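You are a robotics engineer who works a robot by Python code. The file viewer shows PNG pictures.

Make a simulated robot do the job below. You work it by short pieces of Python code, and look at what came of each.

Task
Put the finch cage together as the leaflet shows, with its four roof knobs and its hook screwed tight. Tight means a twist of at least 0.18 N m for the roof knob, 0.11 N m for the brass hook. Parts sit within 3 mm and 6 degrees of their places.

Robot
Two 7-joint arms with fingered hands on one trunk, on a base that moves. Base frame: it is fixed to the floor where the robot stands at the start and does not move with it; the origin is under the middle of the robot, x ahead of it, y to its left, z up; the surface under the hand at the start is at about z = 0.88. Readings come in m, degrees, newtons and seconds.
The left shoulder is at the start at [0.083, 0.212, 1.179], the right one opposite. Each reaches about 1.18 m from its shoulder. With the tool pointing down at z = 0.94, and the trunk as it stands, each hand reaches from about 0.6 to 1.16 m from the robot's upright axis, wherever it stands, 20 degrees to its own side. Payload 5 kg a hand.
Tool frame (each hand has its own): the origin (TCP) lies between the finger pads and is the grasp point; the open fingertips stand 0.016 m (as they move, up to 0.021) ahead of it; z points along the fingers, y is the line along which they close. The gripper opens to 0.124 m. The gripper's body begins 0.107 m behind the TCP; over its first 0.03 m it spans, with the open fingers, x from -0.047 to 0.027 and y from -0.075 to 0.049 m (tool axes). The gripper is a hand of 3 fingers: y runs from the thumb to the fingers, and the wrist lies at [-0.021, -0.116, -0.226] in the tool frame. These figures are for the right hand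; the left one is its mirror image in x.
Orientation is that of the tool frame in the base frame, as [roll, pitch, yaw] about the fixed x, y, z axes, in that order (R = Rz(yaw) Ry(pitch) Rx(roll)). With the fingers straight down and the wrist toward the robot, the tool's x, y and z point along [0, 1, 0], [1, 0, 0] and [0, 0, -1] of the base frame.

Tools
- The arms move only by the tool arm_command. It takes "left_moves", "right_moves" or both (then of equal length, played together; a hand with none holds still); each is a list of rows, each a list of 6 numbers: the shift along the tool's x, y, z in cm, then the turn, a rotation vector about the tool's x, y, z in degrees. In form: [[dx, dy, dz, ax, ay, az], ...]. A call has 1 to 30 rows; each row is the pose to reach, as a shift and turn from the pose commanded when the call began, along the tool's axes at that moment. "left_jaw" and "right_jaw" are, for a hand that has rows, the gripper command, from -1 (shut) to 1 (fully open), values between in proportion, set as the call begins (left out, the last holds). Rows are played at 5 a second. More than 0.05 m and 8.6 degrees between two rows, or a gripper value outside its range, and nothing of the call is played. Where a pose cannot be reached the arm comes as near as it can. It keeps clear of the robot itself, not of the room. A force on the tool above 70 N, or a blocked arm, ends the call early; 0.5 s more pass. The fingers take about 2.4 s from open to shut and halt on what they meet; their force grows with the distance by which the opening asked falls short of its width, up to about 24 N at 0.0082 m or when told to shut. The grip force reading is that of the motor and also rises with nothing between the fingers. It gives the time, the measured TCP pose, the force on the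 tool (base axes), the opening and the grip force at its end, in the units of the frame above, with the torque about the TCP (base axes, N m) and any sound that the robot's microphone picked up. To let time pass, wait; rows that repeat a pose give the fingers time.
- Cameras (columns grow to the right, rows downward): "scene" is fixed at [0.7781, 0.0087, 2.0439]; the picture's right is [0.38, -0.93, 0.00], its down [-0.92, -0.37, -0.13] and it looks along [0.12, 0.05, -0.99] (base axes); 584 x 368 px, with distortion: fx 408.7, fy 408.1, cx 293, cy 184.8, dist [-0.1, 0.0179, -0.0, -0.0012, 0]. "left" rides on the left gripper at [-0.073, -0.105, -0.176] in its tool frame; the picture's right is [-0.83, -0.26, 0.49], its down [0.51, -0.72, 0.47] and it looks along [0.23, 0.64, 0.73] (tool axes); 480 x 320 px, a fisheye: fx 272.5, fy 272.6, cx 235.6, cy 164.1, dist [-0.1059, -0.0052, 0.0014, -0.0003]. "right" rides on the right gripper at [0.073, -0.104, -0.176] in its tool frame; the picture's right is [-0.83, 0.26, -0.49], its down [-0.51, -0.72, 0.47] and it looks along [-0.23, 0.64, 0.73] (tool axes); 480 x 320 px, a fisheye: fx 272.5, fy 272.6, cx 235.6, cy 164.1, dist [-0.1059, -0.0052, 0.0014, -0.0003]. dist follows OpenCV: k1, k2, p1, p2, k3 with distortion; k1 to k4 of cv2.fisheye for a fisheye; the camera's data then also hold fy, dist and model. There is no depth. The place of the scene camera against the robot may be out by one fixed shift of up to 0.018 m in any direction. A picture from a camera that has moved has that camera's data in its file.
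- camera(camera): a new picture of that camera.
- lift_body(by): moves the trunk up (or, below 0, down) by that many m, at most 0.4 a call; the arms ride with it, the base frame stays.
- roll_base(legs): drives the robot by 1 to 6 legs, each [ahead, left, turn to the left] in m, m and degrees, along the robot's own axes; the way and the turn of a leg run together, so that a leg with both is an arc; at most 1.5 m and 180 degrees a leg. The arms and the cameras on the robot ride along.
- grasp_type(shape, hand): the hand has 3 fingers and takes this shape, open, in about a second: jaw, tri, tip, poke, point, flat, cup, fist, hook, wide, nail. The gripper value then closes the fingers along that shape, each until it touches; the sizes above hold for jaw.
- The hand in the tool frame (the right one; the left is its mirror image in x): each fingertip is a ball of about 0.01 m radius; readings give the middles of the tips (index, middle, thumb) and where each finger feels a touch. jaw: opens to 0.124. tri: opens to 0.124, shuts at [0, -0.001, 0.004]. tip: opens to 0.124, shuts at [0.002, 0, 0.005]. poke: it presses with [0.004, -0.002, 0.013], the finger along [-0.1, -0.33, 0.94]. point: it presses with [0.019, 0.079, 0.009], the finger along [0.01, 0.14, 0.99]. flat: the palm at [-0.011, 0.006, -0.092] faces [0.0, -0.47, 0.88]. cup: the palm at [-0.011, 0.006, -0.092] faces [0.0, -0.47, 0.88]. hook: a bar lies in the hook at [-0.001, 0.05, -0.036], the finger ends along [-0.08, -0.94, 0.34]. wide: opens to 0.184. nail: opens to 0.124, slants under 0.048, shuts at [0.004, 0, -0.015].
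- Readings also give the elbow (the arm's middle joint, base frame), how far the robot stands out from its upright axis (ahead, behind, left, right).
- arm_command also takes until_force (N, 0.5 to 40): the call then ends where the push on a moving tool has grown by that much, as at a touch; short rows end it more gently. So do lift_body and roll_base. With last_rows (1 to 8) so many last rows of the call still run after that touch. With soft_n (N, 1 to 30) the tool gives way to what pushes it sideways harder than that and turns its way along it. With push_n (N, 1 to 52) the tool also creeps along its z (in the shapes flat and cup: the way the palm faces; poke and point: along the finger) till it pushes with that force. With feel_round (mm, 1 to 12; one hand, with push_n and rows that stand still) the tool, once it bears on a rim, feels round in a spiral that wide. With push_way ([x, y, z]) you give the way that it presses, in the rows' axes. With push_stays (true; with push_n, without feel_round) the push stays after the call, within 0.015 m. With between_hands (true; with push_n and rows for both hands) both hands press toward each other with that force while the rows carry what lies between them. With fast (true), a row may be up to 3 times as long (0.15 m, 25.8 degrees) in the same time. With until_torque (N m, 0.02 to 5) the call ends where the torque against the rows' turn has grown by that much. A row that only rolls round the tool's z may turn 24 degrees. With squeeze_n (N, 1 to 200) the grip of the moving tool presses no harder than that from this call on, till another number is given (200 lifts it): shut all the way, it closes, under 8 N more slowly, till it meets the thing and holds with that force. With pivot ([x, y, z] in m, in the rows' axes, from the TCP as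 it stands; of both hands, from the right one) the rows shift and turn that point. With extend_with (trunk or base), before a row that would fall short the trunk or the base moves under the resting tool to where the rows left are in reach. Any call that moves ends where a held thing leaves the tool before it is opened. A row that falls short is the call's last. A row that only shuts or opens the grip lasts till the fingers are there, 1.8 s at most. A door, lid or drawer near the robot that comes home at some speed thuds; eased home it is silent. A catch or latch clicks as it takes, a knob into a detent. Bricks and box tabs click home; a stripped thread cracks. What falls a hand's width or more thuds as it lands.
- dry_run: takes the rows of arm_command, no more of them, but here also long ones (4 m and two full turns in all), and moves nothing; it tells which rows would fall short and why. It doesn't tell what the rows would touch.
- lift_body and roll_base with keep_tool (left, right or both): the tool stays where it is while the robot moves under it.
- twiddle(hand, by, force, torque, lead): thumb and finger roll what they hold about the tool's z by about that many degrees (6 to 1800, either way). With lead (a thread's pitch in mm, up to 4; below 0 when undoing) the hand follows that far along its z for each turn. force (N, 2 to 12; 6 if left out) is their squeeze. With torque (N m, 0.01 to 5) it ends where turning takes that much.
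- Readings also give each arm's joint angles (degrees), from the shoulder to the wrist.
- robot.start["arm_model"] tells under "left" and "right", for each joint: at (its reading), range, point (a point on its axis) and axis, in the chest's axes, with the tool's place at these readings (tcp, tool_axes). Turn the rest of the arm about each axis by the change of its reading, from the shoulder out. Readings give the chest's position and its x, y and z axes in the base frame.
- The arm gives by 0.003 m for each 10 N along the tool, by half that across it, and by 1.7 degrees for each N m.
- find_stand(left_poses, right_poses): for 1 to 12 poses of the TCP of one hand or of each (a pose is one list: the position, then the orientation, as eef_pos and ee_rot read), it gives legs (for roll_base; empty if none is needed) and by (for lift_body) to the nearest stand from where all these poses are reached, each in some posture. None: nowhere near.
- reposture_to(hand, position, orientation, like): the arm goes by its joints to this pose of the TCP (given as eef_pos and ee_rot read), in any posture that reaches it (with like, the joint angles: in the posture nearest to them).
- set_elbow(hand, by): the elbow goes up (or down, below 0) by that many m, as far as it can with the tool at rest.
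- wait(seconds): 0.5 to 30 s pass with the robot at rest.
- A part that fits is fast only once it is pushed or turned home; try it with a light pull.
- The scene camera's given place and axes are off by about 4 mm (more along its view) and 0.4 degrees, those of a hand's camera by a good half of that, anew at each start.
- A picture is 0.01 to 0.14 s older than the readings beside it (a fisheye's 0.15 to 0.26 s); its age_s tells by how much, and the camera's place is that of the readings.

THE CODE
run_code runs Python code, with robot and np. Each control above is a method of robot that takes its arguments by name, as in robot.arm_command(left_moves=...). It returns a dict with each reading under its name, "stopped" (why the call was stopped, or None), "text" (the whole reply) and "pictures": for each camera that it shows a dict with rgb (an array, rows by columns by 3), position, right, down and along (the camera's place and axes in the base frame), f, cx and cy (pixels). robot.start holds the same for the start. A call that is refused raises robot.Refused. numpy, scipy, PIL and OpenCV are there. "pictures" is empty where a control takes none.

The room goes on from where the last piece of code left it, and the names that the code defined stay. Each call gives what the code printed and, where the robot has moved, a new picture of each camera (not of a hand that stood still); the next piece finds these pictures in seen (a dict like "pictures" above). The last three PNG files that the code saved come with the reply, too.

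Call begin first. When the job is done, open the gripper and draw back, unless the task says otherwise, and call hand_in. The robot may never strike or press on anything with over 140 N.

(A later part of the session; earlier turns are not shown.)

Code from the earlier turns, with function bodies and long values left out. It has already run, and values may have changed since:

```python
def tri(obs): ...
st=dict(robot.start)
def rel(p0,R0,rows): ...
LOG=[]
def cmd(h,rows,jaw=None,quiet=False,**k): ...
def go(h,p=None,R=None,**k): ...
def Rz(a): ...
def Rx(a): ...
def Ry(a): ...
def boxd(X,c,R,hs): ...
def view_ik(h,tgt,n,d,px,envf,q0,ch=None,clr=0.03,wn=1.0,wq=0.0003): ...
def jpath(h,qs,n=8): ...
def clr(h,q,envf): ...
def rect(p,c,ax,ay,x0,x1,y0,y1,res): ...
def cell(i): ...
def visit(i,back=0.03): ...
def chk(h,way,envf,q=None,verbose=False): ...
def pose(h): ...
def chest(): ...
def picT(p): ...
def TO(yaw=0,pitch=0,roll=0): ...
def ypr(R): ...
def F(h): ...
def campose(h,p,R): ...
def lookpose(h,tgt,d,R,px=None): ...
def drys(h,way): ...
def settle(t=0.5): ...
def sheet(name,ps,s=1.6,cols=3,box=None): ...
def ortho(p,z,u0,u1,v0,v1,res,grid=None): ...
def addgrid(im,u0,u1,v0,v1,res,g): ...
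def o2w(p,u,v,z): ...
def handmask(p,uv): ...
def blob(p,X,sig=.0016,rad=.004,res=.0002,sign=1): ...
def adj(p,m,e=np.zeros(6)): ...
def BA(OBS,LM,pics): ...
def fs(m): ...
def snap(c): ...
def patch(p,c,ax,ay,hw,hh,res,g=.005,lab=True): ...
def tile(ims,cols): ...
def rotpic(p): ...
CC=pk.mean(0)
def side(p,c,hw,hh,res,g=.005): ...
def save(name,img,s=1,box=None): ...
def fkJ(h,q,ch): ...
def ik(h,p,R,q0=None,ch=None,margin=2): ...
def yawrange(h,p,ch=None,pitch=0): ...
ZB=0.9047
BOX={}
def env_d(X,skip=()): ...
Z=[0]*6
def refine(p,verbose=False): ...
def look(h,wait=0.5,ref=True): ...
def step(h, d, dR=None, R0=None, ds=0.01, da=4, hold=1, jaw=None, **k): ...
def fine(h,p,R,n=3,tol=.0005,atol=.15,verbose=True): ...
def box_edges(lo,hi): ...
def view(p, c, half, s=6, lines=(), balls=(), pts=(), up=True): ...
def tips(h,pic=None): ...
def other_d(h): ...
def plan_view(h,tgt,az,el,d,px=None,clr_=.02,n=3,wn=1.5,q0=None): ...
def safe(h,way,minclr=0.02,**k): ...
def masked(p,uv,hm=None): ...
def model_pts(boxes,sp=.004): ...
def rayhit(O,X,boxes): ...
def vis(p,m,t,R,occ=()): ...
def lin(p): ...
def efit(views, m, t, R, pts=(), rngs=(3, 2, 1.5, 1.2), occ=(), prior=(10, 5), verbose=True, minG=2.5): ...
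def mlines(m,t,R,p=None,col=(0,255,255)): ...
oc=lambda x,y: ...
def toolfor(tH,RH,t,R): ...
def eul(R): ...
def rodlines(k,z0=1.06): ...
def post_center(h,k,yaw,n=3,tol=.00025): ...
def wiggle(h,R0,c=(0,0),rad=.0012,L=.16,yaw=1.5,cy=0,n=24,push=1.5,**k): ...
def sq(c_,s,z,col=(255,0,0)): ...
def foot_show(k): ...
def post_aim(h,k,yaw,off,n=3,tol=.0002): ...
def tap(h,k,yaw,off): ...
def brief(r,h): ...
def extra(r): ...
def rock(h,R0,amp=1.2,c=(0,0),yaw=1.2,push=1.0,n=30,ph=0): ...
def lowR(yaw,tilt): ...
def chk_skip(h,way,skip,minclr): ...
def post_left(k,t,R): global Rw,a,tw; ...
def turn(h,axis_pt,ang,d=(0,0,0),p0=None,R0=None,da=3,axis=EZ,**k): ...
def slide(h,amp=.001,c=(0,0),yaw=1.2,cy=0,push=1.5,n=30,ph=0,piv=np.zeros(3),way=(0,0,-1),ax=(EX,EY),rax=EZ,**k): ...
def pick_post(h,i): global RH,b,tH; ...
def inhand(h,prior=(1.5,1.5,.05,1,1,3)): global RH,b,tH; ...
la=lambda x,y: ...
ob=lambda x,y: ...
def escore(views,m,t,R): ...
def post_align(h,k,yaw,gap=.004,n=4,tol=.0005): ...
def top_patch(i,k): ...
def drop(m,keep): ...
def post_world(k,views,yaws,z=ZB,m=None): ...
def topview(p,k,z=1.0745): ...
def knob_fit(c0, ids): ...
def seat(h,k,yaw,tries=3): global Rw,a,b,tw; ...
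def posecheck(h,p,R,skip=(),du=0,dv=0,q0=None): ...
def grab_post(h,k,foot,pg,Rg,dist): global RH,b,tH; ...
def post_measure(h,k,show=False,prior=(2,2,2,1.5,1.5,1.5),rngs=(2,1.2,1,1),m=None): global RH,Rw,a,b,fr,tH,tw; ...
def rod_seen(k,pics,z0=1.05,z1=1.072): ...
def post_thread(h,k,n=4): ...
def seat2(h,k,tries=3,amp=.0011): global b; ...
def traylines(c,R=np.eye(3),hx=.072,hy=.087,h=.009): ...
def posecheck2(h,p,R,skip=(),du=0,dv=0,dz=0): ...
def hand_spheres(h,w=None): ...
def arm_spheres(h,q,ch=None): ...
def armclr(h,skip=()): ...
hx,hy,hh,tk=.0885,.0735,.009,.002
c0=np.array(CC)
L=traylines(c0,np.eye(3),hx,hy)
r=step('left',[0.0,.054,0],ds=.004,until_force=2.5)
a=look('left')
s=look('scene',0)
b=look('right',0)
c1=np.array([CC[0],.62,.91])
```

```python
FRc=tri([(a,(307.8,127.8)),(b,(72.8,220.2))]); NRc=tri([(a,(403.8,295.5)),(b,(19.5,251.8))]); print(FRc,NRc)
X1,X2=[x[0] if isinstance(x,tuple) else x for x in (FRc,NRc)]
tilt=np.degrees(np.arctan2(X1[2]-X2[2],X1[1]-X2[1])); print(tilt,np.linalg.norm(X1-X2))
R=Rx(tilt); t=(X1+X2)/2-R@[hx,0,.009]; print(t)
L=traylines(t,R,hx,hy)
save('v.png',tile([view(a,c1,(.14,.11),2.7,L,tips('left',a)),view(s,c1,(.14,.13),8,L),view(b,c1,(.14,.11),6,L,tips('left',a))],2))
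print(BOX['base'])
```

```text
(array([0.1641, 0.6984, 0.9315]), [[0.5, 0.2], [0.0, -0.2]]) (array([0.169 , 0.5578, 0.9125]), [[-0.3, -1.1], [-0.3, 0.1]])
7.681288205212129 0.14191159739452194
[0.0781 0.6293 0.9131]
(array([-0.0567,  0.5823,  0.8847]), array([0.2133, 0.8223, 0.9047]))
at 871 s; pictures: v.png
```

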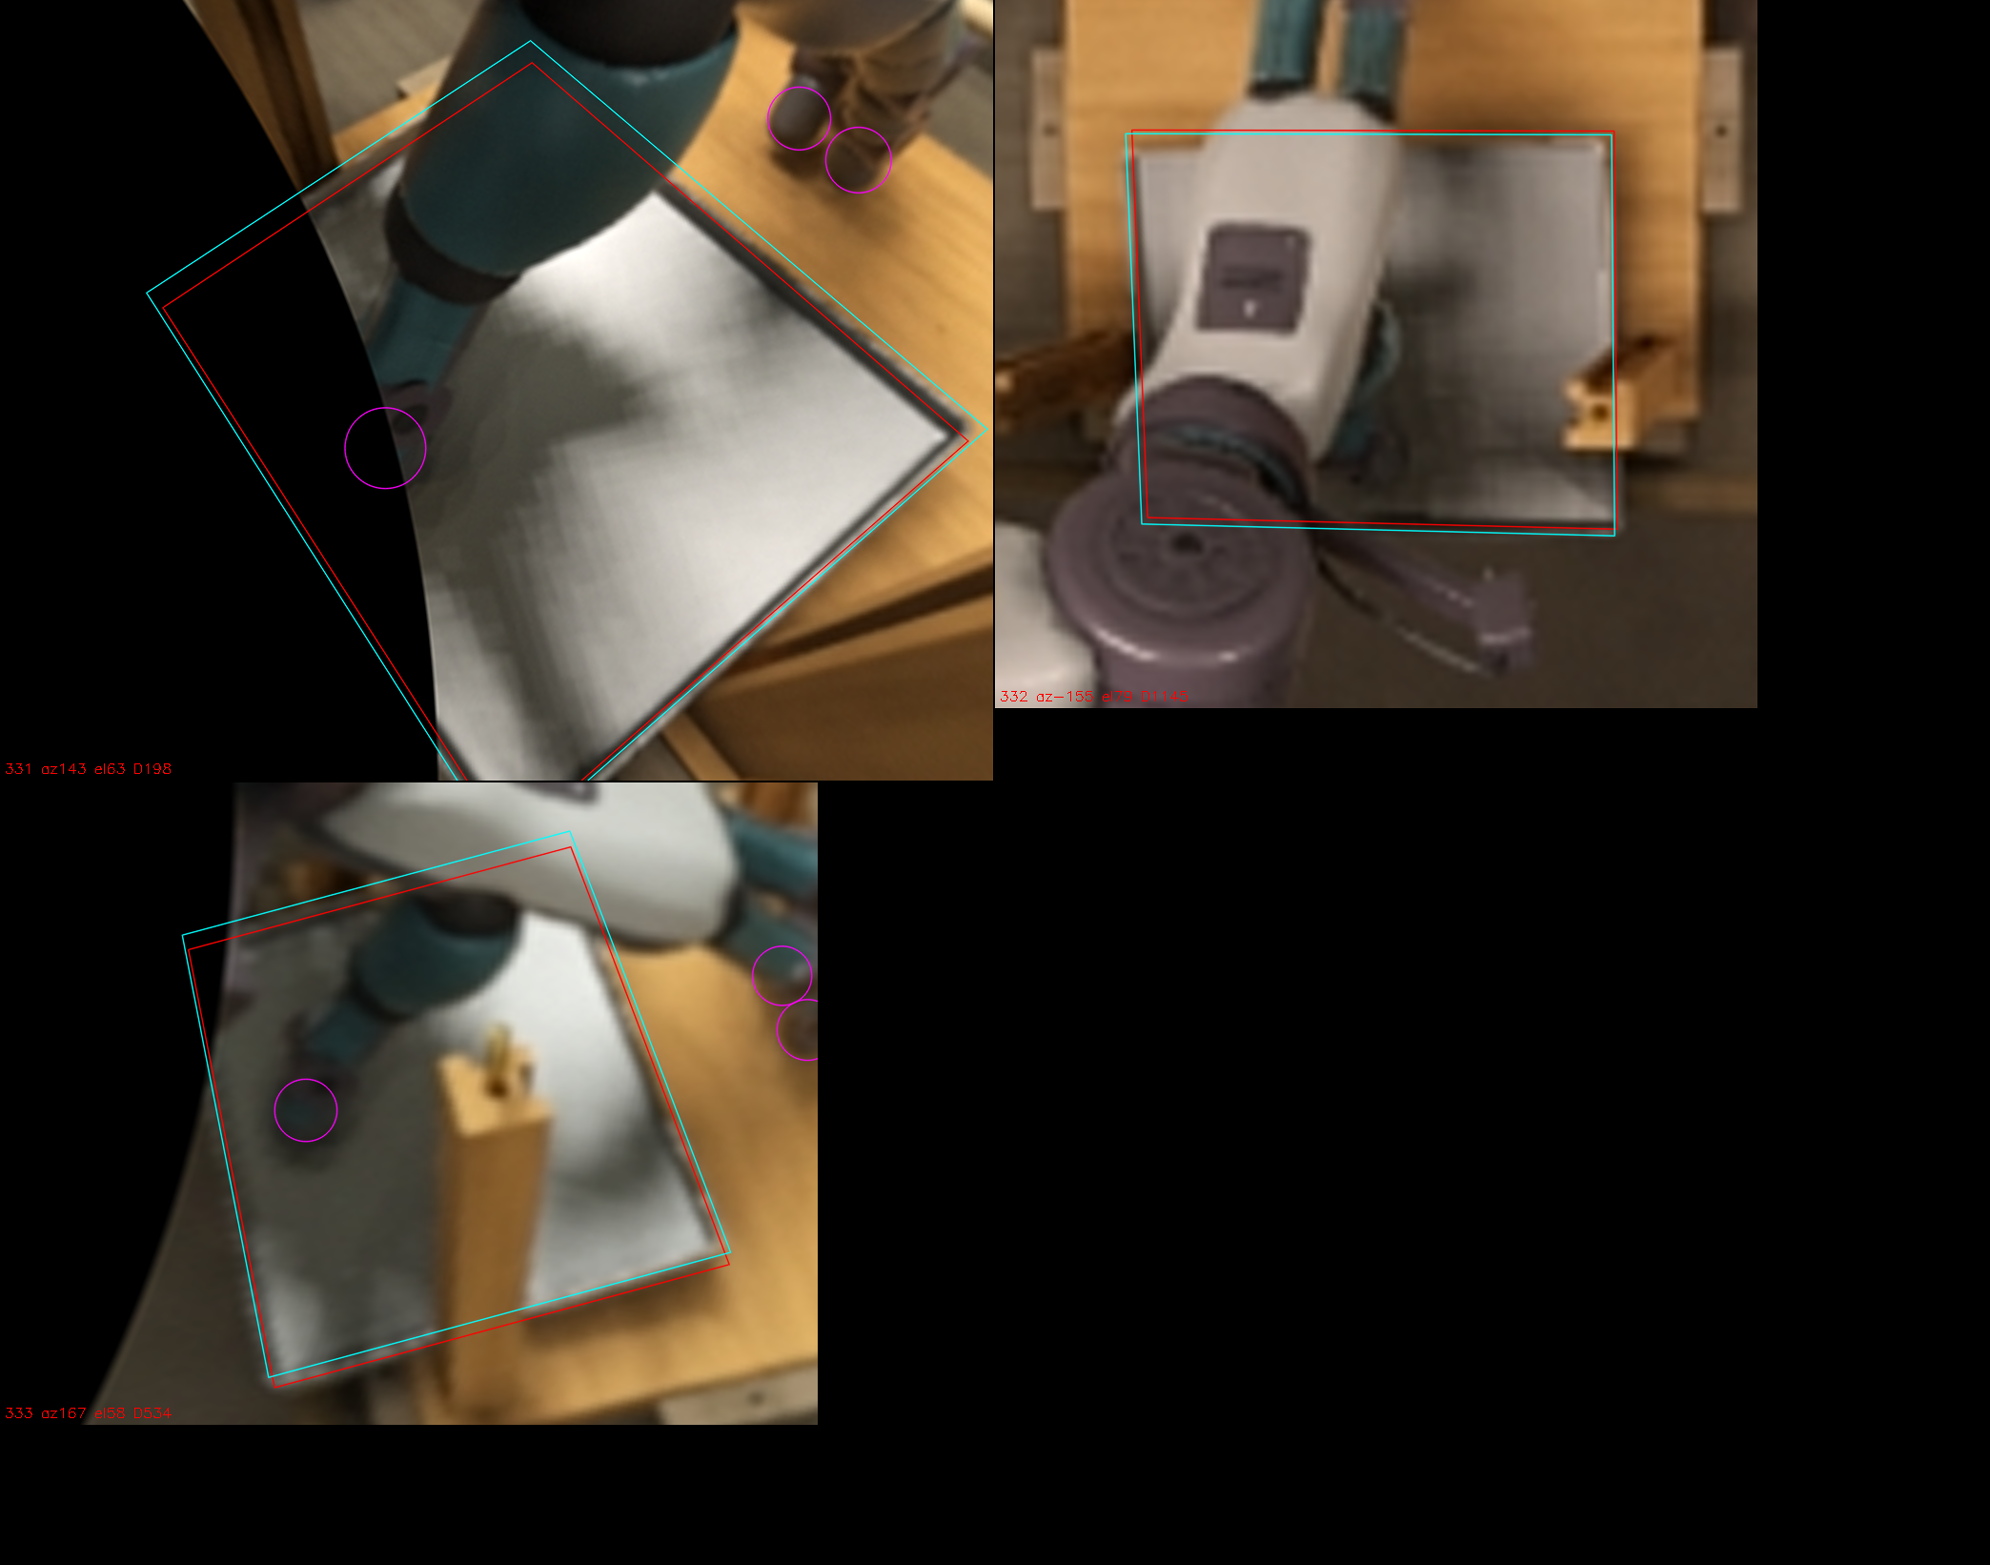

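```python
r=step('left',[0,0.001,.008],ds=.0007,hold=2)
r=step('left',[0,0,.025],ds=.005)
a=look('left'); print(a['p'],ypr(a['R']),a.get('nlm')); s=look('scene',0); b=look('right',0)
t=np.array([.078,.627,ZB]); L=traylines(t,Rz(1.5),hx,hy)
save('v.png',tile([view(a,c1,(.14,.11),2.9,L,tips('left',a)),view(s,c1,(.14,.13),8,L),view(b,c1,(.14,.11),6,L,tips('left',a))],2))
```

```text
t=874.1 stop=None l p=[0.0759 0.6742 0.92  ] ypr=[-0.02  1.4   0.  ] F=[-0.1  0.6 -0.5] T=[ 0.    0.   -0.02] w=0.1546 g=0.0 left_mean force: [-0.32, 0.06, 0.22] | right_mean force: [-0.1, -0.17, 0.3]
t=875.4 stop=None l p=[0.0781 0.6727 0.9436] ypr=[-0.02  1.4   0.  ] F=[ 0.3 -0.1  0. ] T=[ 0.02  0.02 -0.02] w=0.1546 g=0.0 
[0.0774 0.6734 0.9429] [ 0.02  1.35 -0.05] 2
at 876 s; pictures: scene, left, v.png
```

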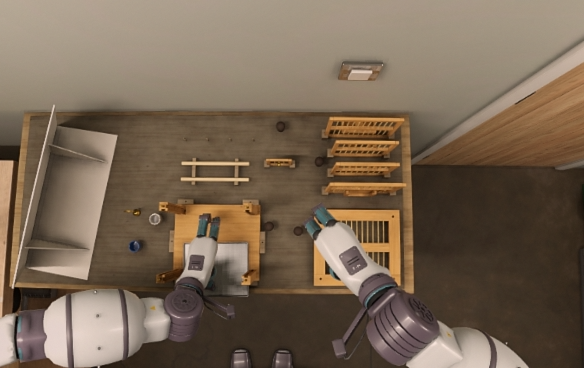

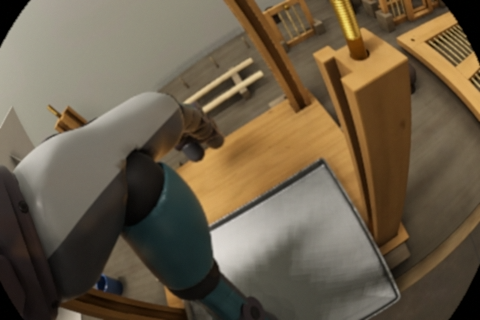

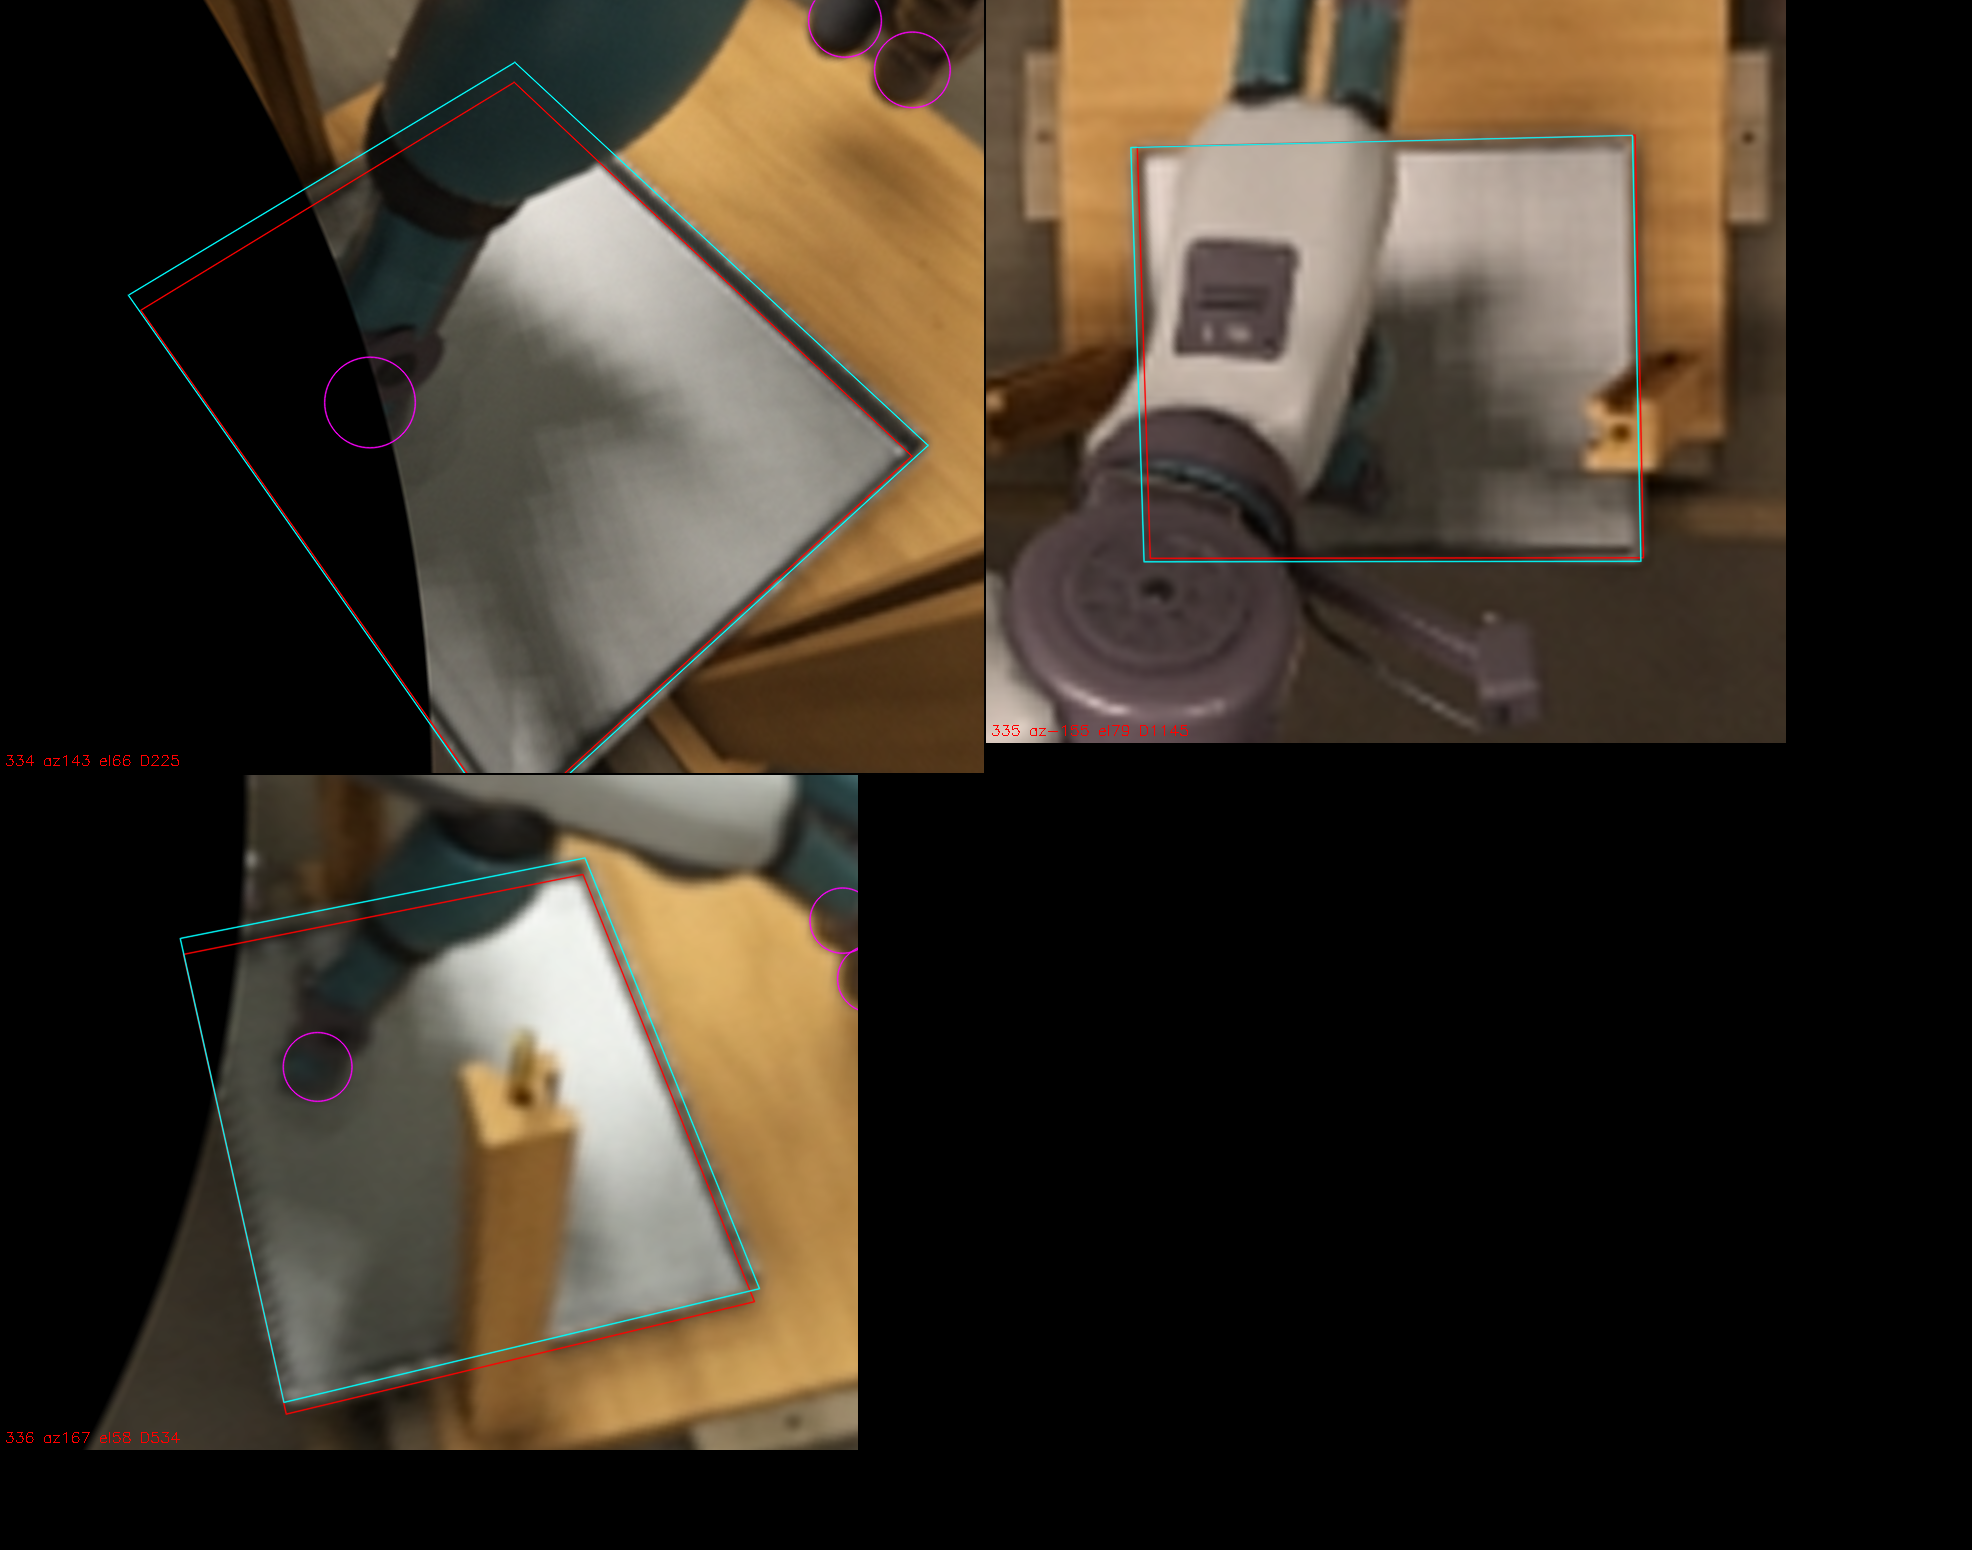

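```python
r=cmd('left',[Z]*8,jaw=-.5,squeeze_n=10)
print(st['left_fingertips'])
Rg=TO(-8)
way=[(np.array([.078,.655,.94]),Rg),(np.array([.078,.655,.921]),Rg),(np.array([.078,.731,.921]),Rg)]
print(drys('left',way)[0]); chk_skip('left',way,['base'],.01)
```

```text
t=879.7 stop=None l p=[0.0769 0.6728 0.9436] ypr=[-0.02  1.4   0.  ] F=[-0.6 -0.4  1.2] T=[-0.02 -0.    0.03] w=0.0458 g=0.0 left_mean force: [-0.04, -0.05, 0.02] | right_mean force: [-0.02, 0.1, 0.04]
[[-0.008, 0.033, 0.0049], [0.0149, 0.0327, 0.0054], [0.0002, -0.0329, 0.0039]]
every row is in reach
chk (np.float64(0.012), 1) 0.0
at 880 s; pictures: scene, left
```

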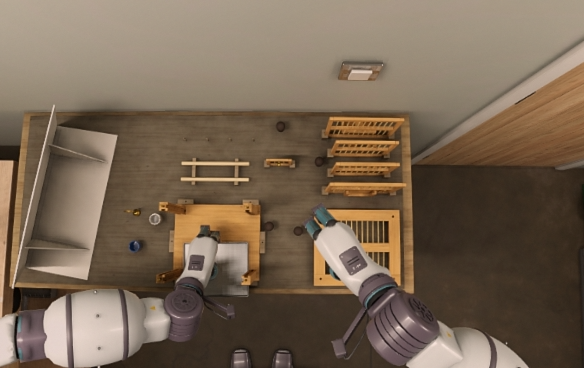

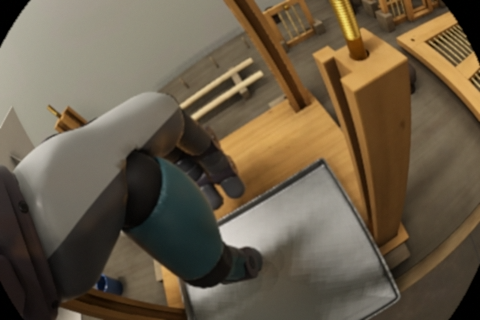

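```python
Rg=TO(-8,1.1)
go('left',np.array([.078,.648,.935]),Rg,ds=.01,da=3,quiet=True)
r=step('left',[0,0,-.018],ds=.002,until_force=1.5)
print(r.get('left_touch'))
R0=pose('left')[1]; n=14
rows=[(np.array([0,.04*i/n,0]),R0) for i in [0,0,0]+list(range(1,n+1))+[n]]
r=cmd('left',rel(np.zeros(3),R0,rows),push_n=4)
a=look('left'); print(a['p'],ypr(a['R']),a.get('nlm')); s=look('scene',0); b=look('right',0)
t=np.array([.078,.667,ZB]); L=traylines(t,Rz(1.5),hx,hy)
save('v.png',tile([view(a,t,(.14,.11),2.9,L,tips('left',a)),view(s,t,(.14,.13),8,L),view(b,t,(.14,.11),6,L,tips('left',a))],2))
```

```text
t=882.4 stop=TOUCH row 6  l p=[0.0802 0.649  0.9283] ypr=[-8.12  1.4   0.2 ] F=[ 0.1 -0.1  0.4] T=[-0.04  0.01 -0.01] w=0.0461 g=0.0 left_touch: [-, -, [-0.0047, -0.0388, 0.0157]]
[None, None, [-0.0047, -0.0388, 0.0157]]
t=886.1 stop=None l p=[0.079  0.6891 0.9267] ypr=[-8.02  1.2   0.1 ] F=[-1.4 -2.   5.7] T=[-0.17  0.    0.04] w=0.0452 g=0.0 left_touch: [-, [0.0181, 0.0368, 0.0116], [-0.0055, -0.0351, 0.015]]
[0.079  0.6884 0.9261] [-7.92  1.    0.1 ] 1
at 887 s; pictures: scene, left, v.png
```

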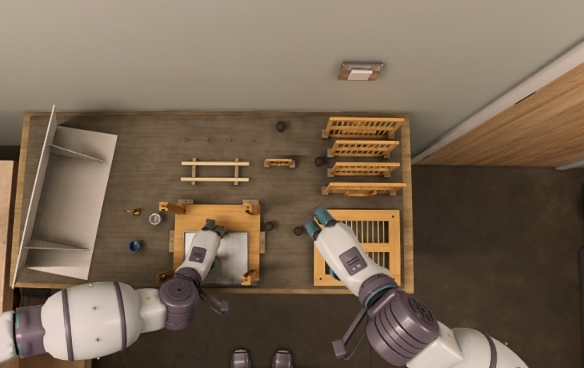

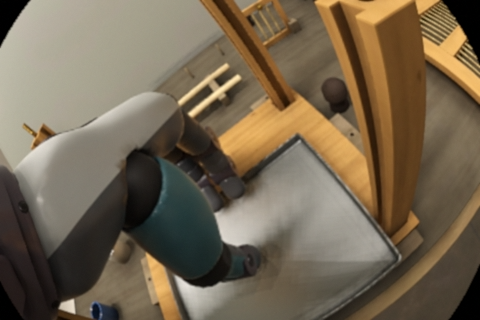

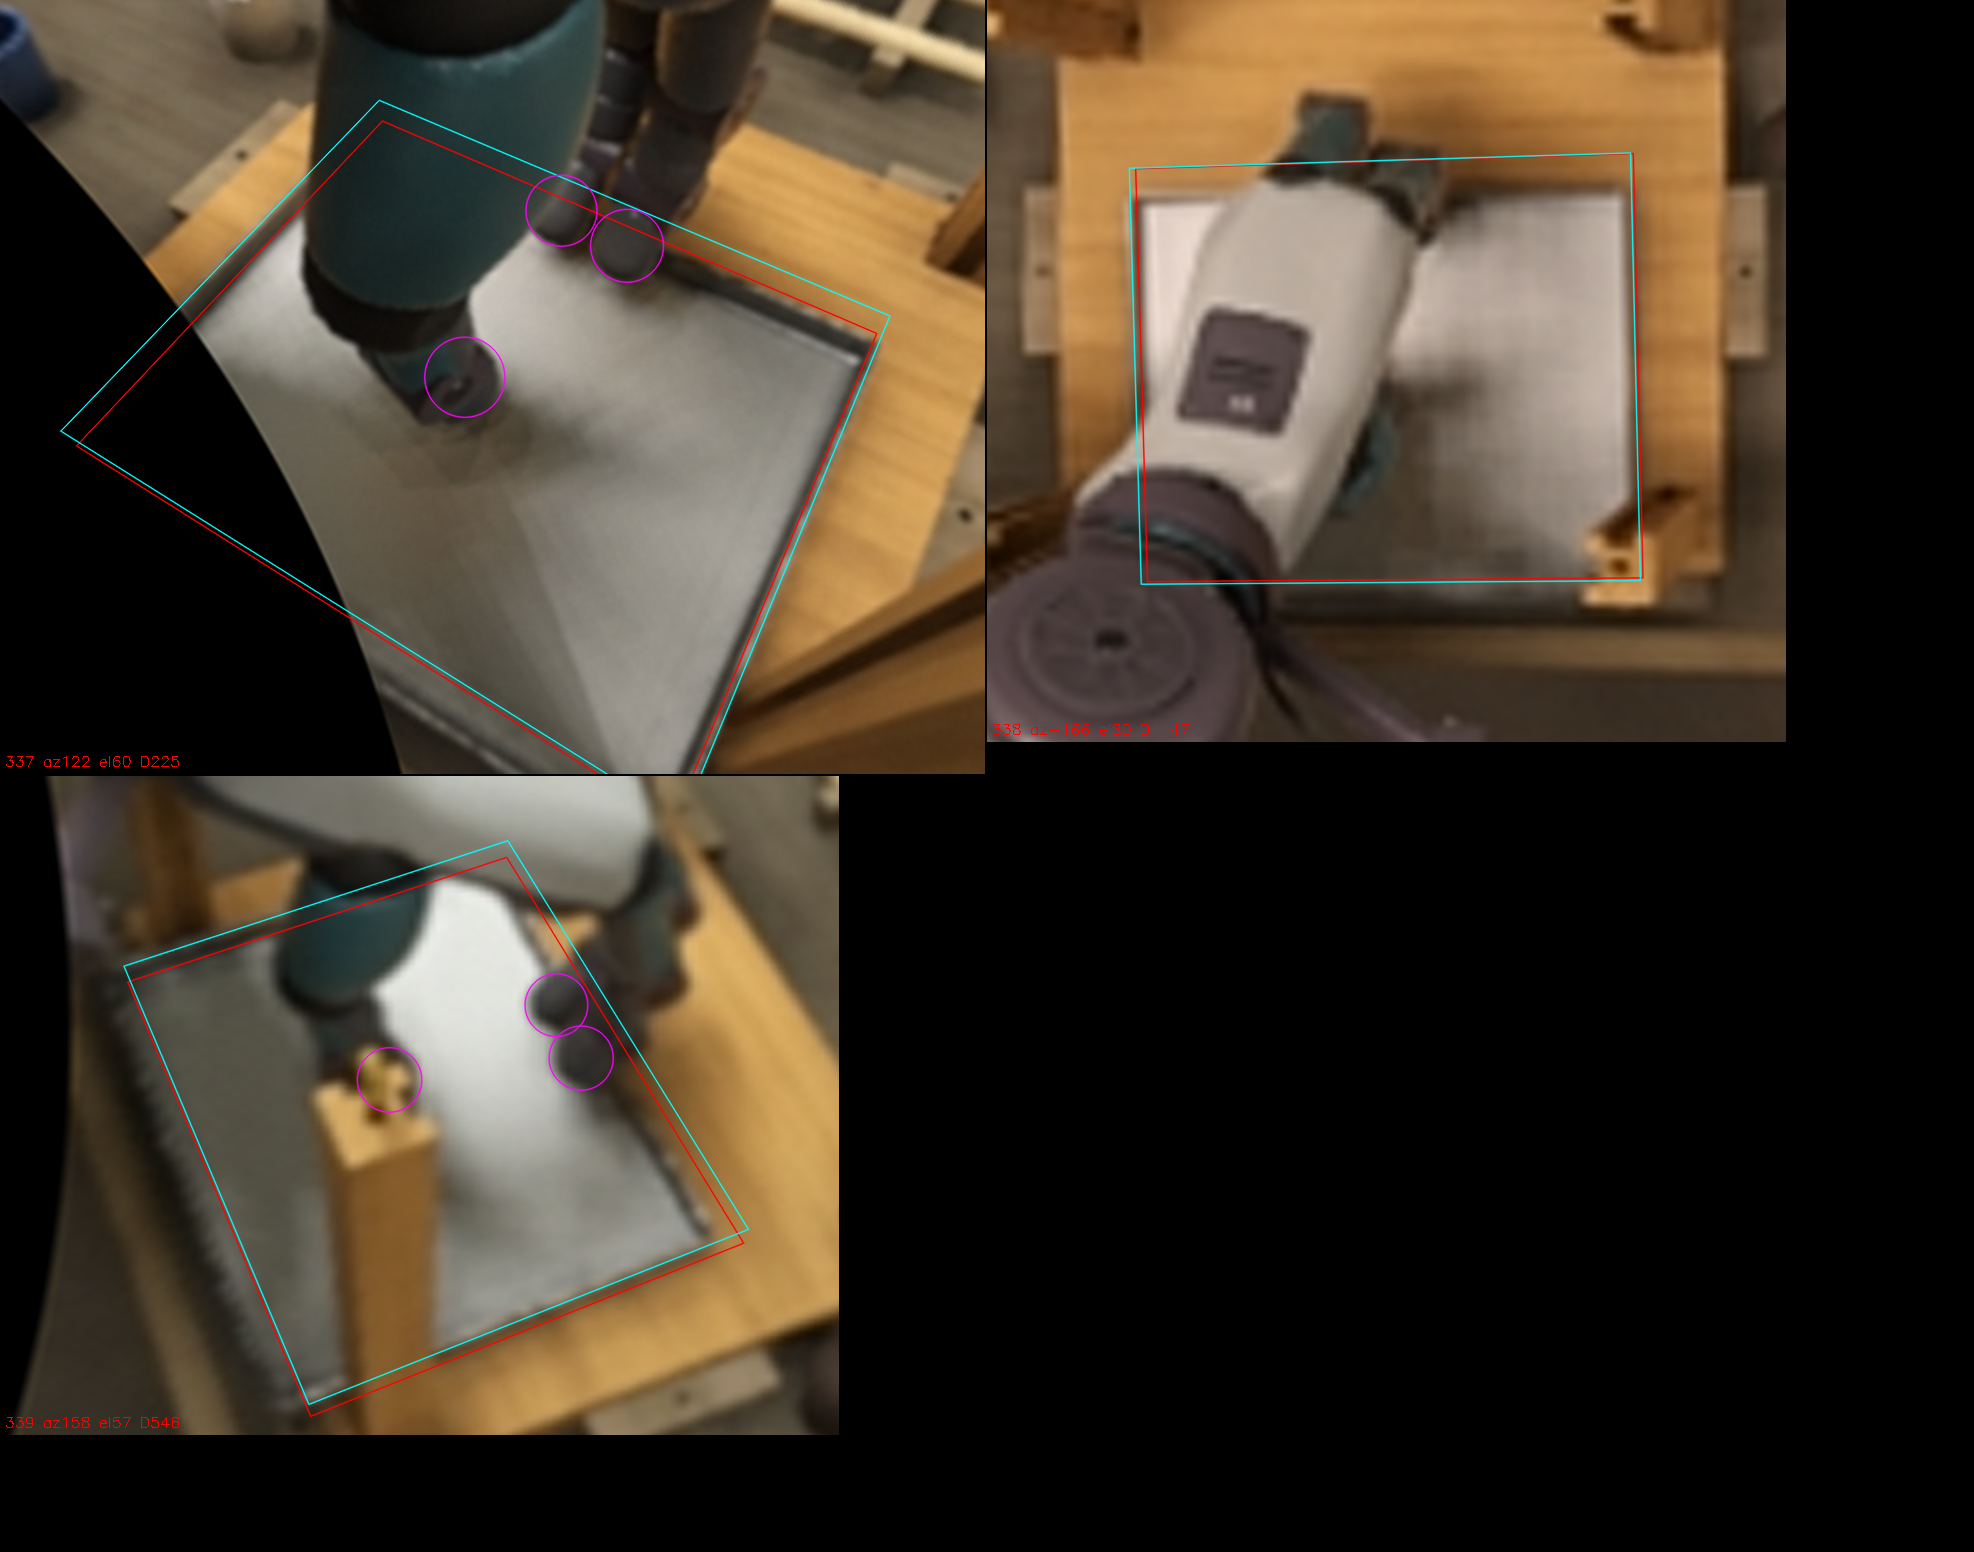

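```python
def drag(d,push=3,dyaw=0,n=14):
    R0=pose('left')[1]
    rows=[(np.array([d[0],d[1],0])*i/n,Rz(dyaw*i/n)@R0) for i in [0]+list(range(1,n+1))+[n]]
    return cmd('left',rel(np.zeros(3),R0,rows),push_n=push,push_way=[float(x) for x in R0.T@[0,0,-1.]])
def trayfit(t,yaw=0):
    global a,s,b
    a=look('left'); s=look('scene',0); b=look('right',0)
    L=traylines(t,Rz(yaw),hx,hy)
    save('v.png',tile([view(a,t,(.14,.11),2.9,L,tips('left',a)),view(s,t,(.14,.13),8,L),view(b,t,(.14,.11),6,L,tips('left',a))],2))
drag([.001,.040])
trayfit(np.array([CC[0],.696,ZB]))
```

```text
t=890.0 stop=None l p=[0.0792 0.7282 0.9267] ypr=[-7.92  1.    0.2 ] F=[-0.1 -1.6  2.7] T=[-0.15  0.02  0.01] w=0.0437 g=0.5 left_touch: [-, [0.0197, 0.0369, 0.0107], [-0.0038, -0.0373, 0.0159]]
at 891 s; pictures: scene, left, v.png
```

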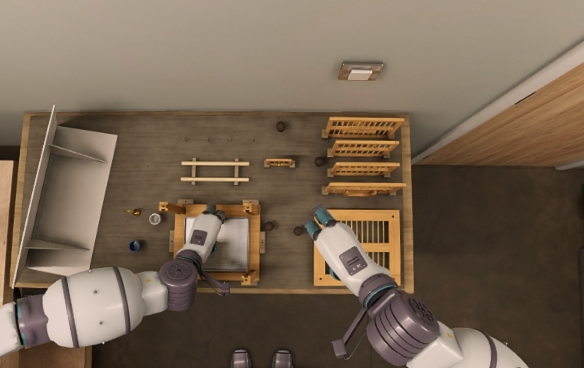

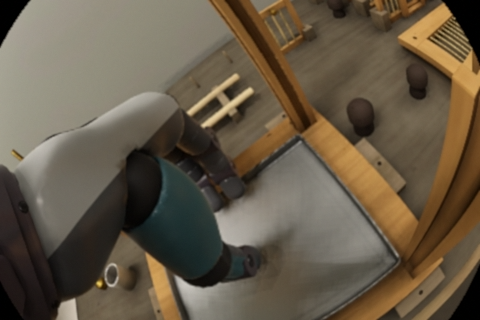

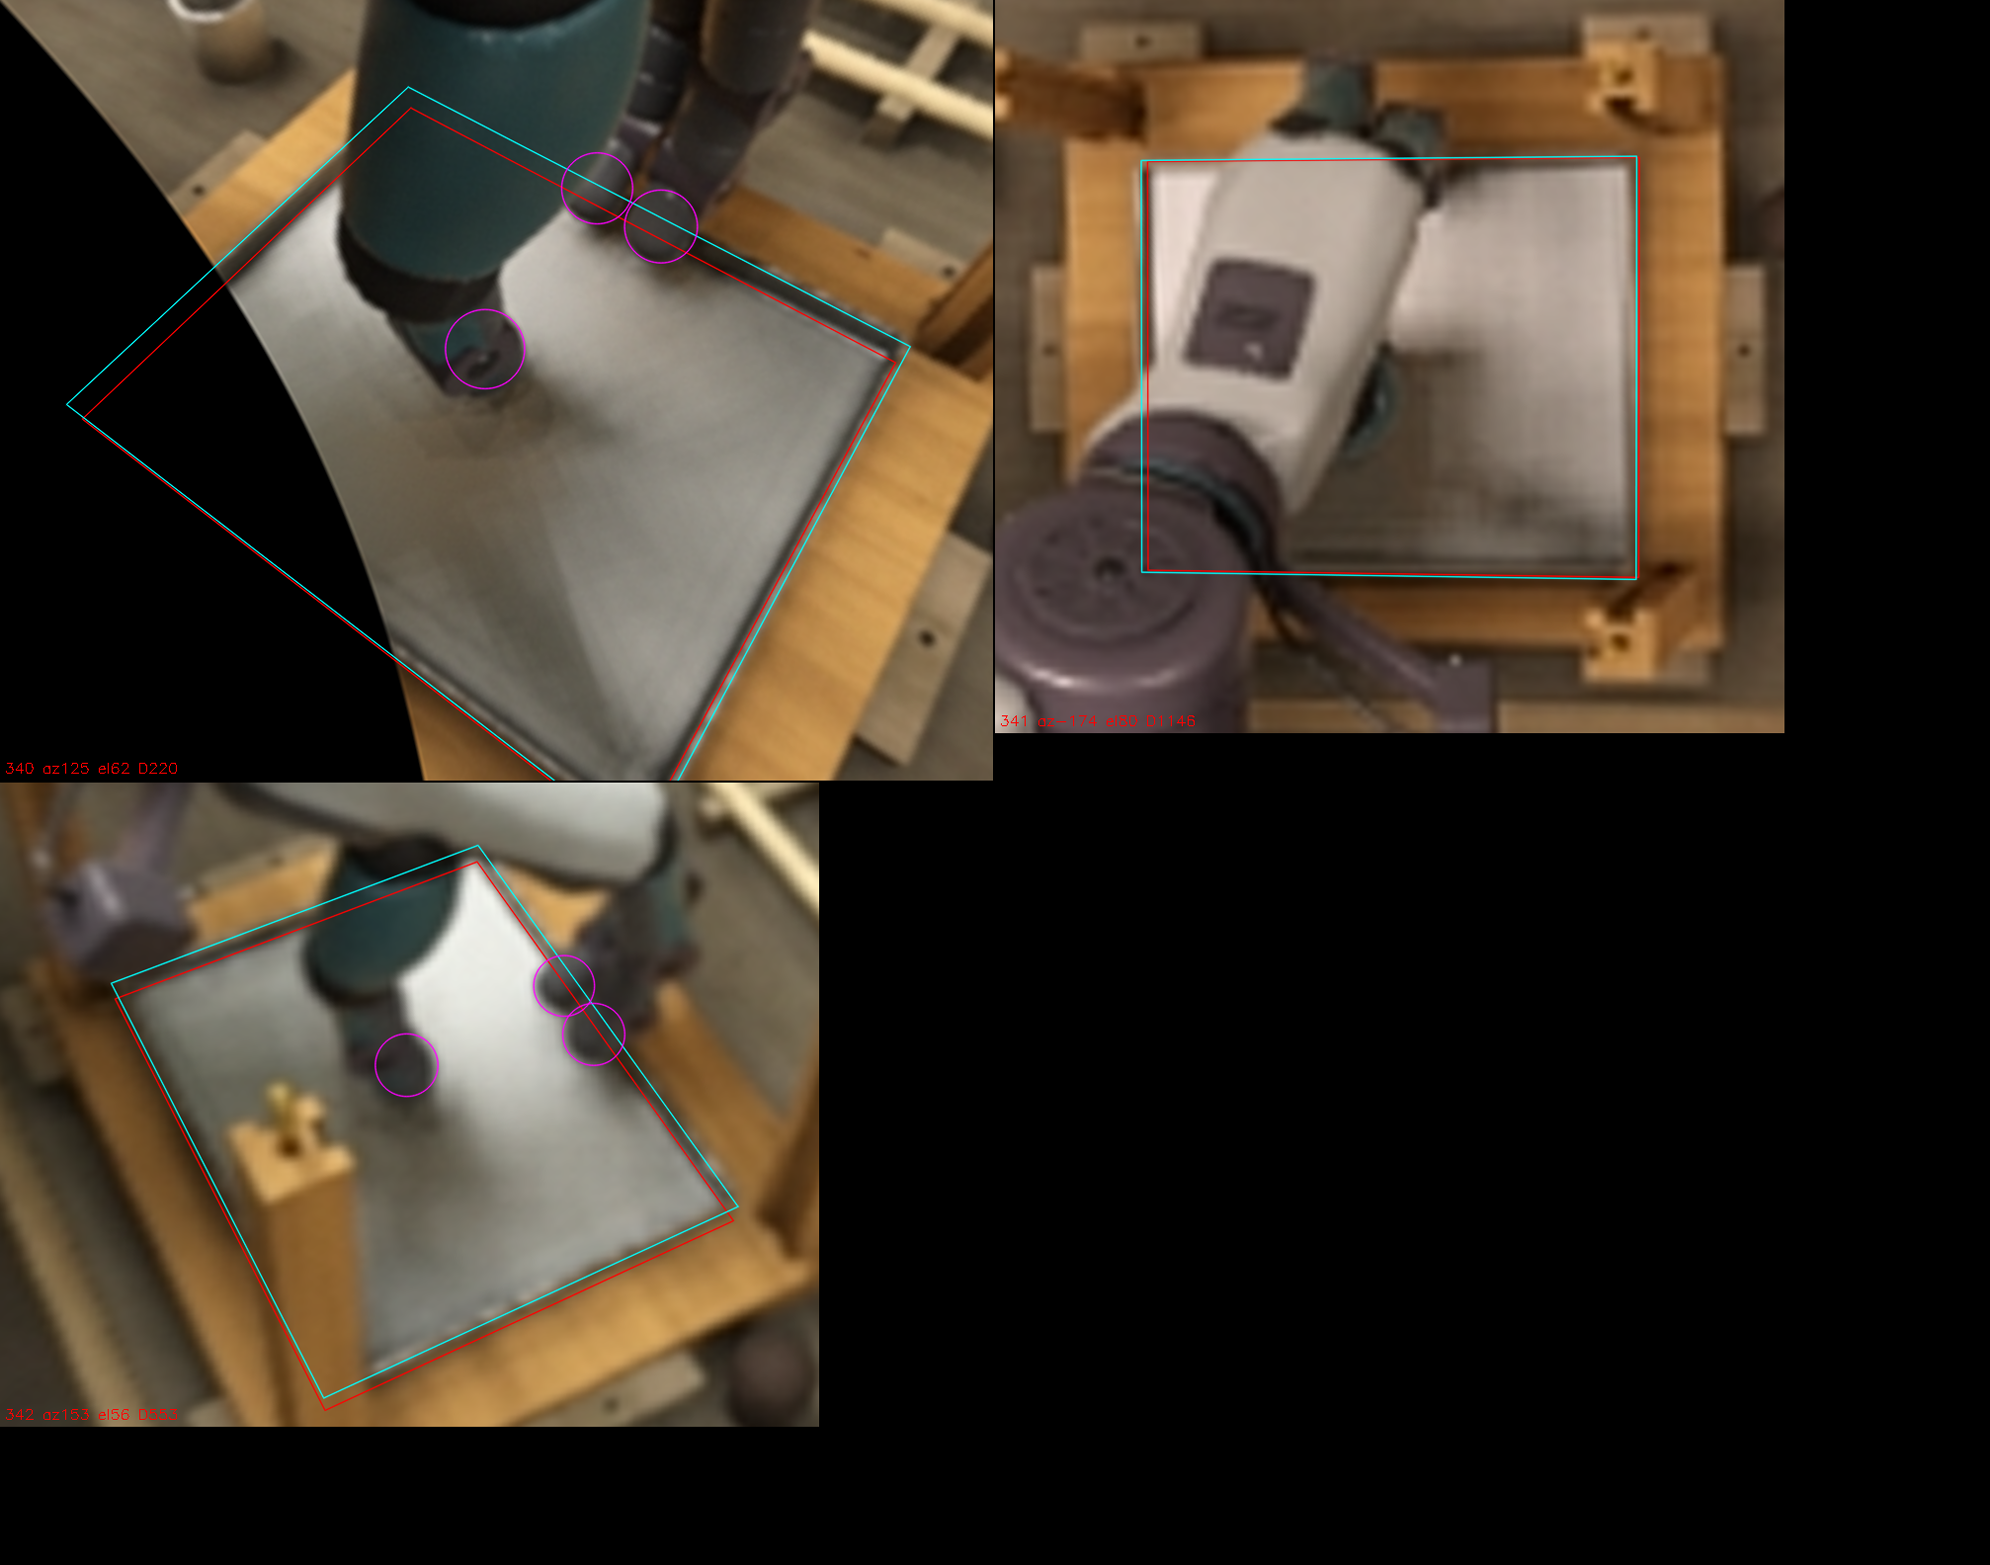

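```python
drag([.0008,.0063],n=6)
r=step('left',[0,0,.03],ds=.003)
r=safe('left',[(np.array([.07,.72,1.10]),TO(-8))],minclr=.005,ds=.02,quiet=True)
r=safe('left',[(np.array([-.03,.78,1.16]),TO(-10))],minclr=.01,ds=.02)
trayfit(np.array(CC))
```

```text
t=892.3 stop=None l p=[0.0801 0.7348 0.9268] ypr=[-8.12  1.2   0.1 ] F=[ 0.1 -1.2  2.4] T=[-0.11 -0.   -0.02] w=0.0437 g=0.5 left_touch: [-, [0.0209, 0.0372, 0.0113], [-0.0042, -0.0369, 0.0165]]
t=895.0 stop=None l p=[0.081  0.736  0.9562] ypr=[-8.12  1.3   0.1 ] F=[ 0.4 -0.5  0. ] T=[-0.02 -0.    0.03] w=0.0436 g=0.0 
t=898.8 stop=None l p=[-0.0301  0.7805  1.1607] ypr=[-9.62 -0.1   0.  ] F=[-0.4 -0.5 -0.1] T=[ 0.01 -0.   -0.02] w=0.0437 g=0.1 
   clr plan (np.float64(0.031), 1) now (np.float64(0.057), 0) q [128.4, 48.4, -120.8, 109.8, 70.2, -51.8, 60.7]
at 899 s; pictures: scene, left, v.png
```

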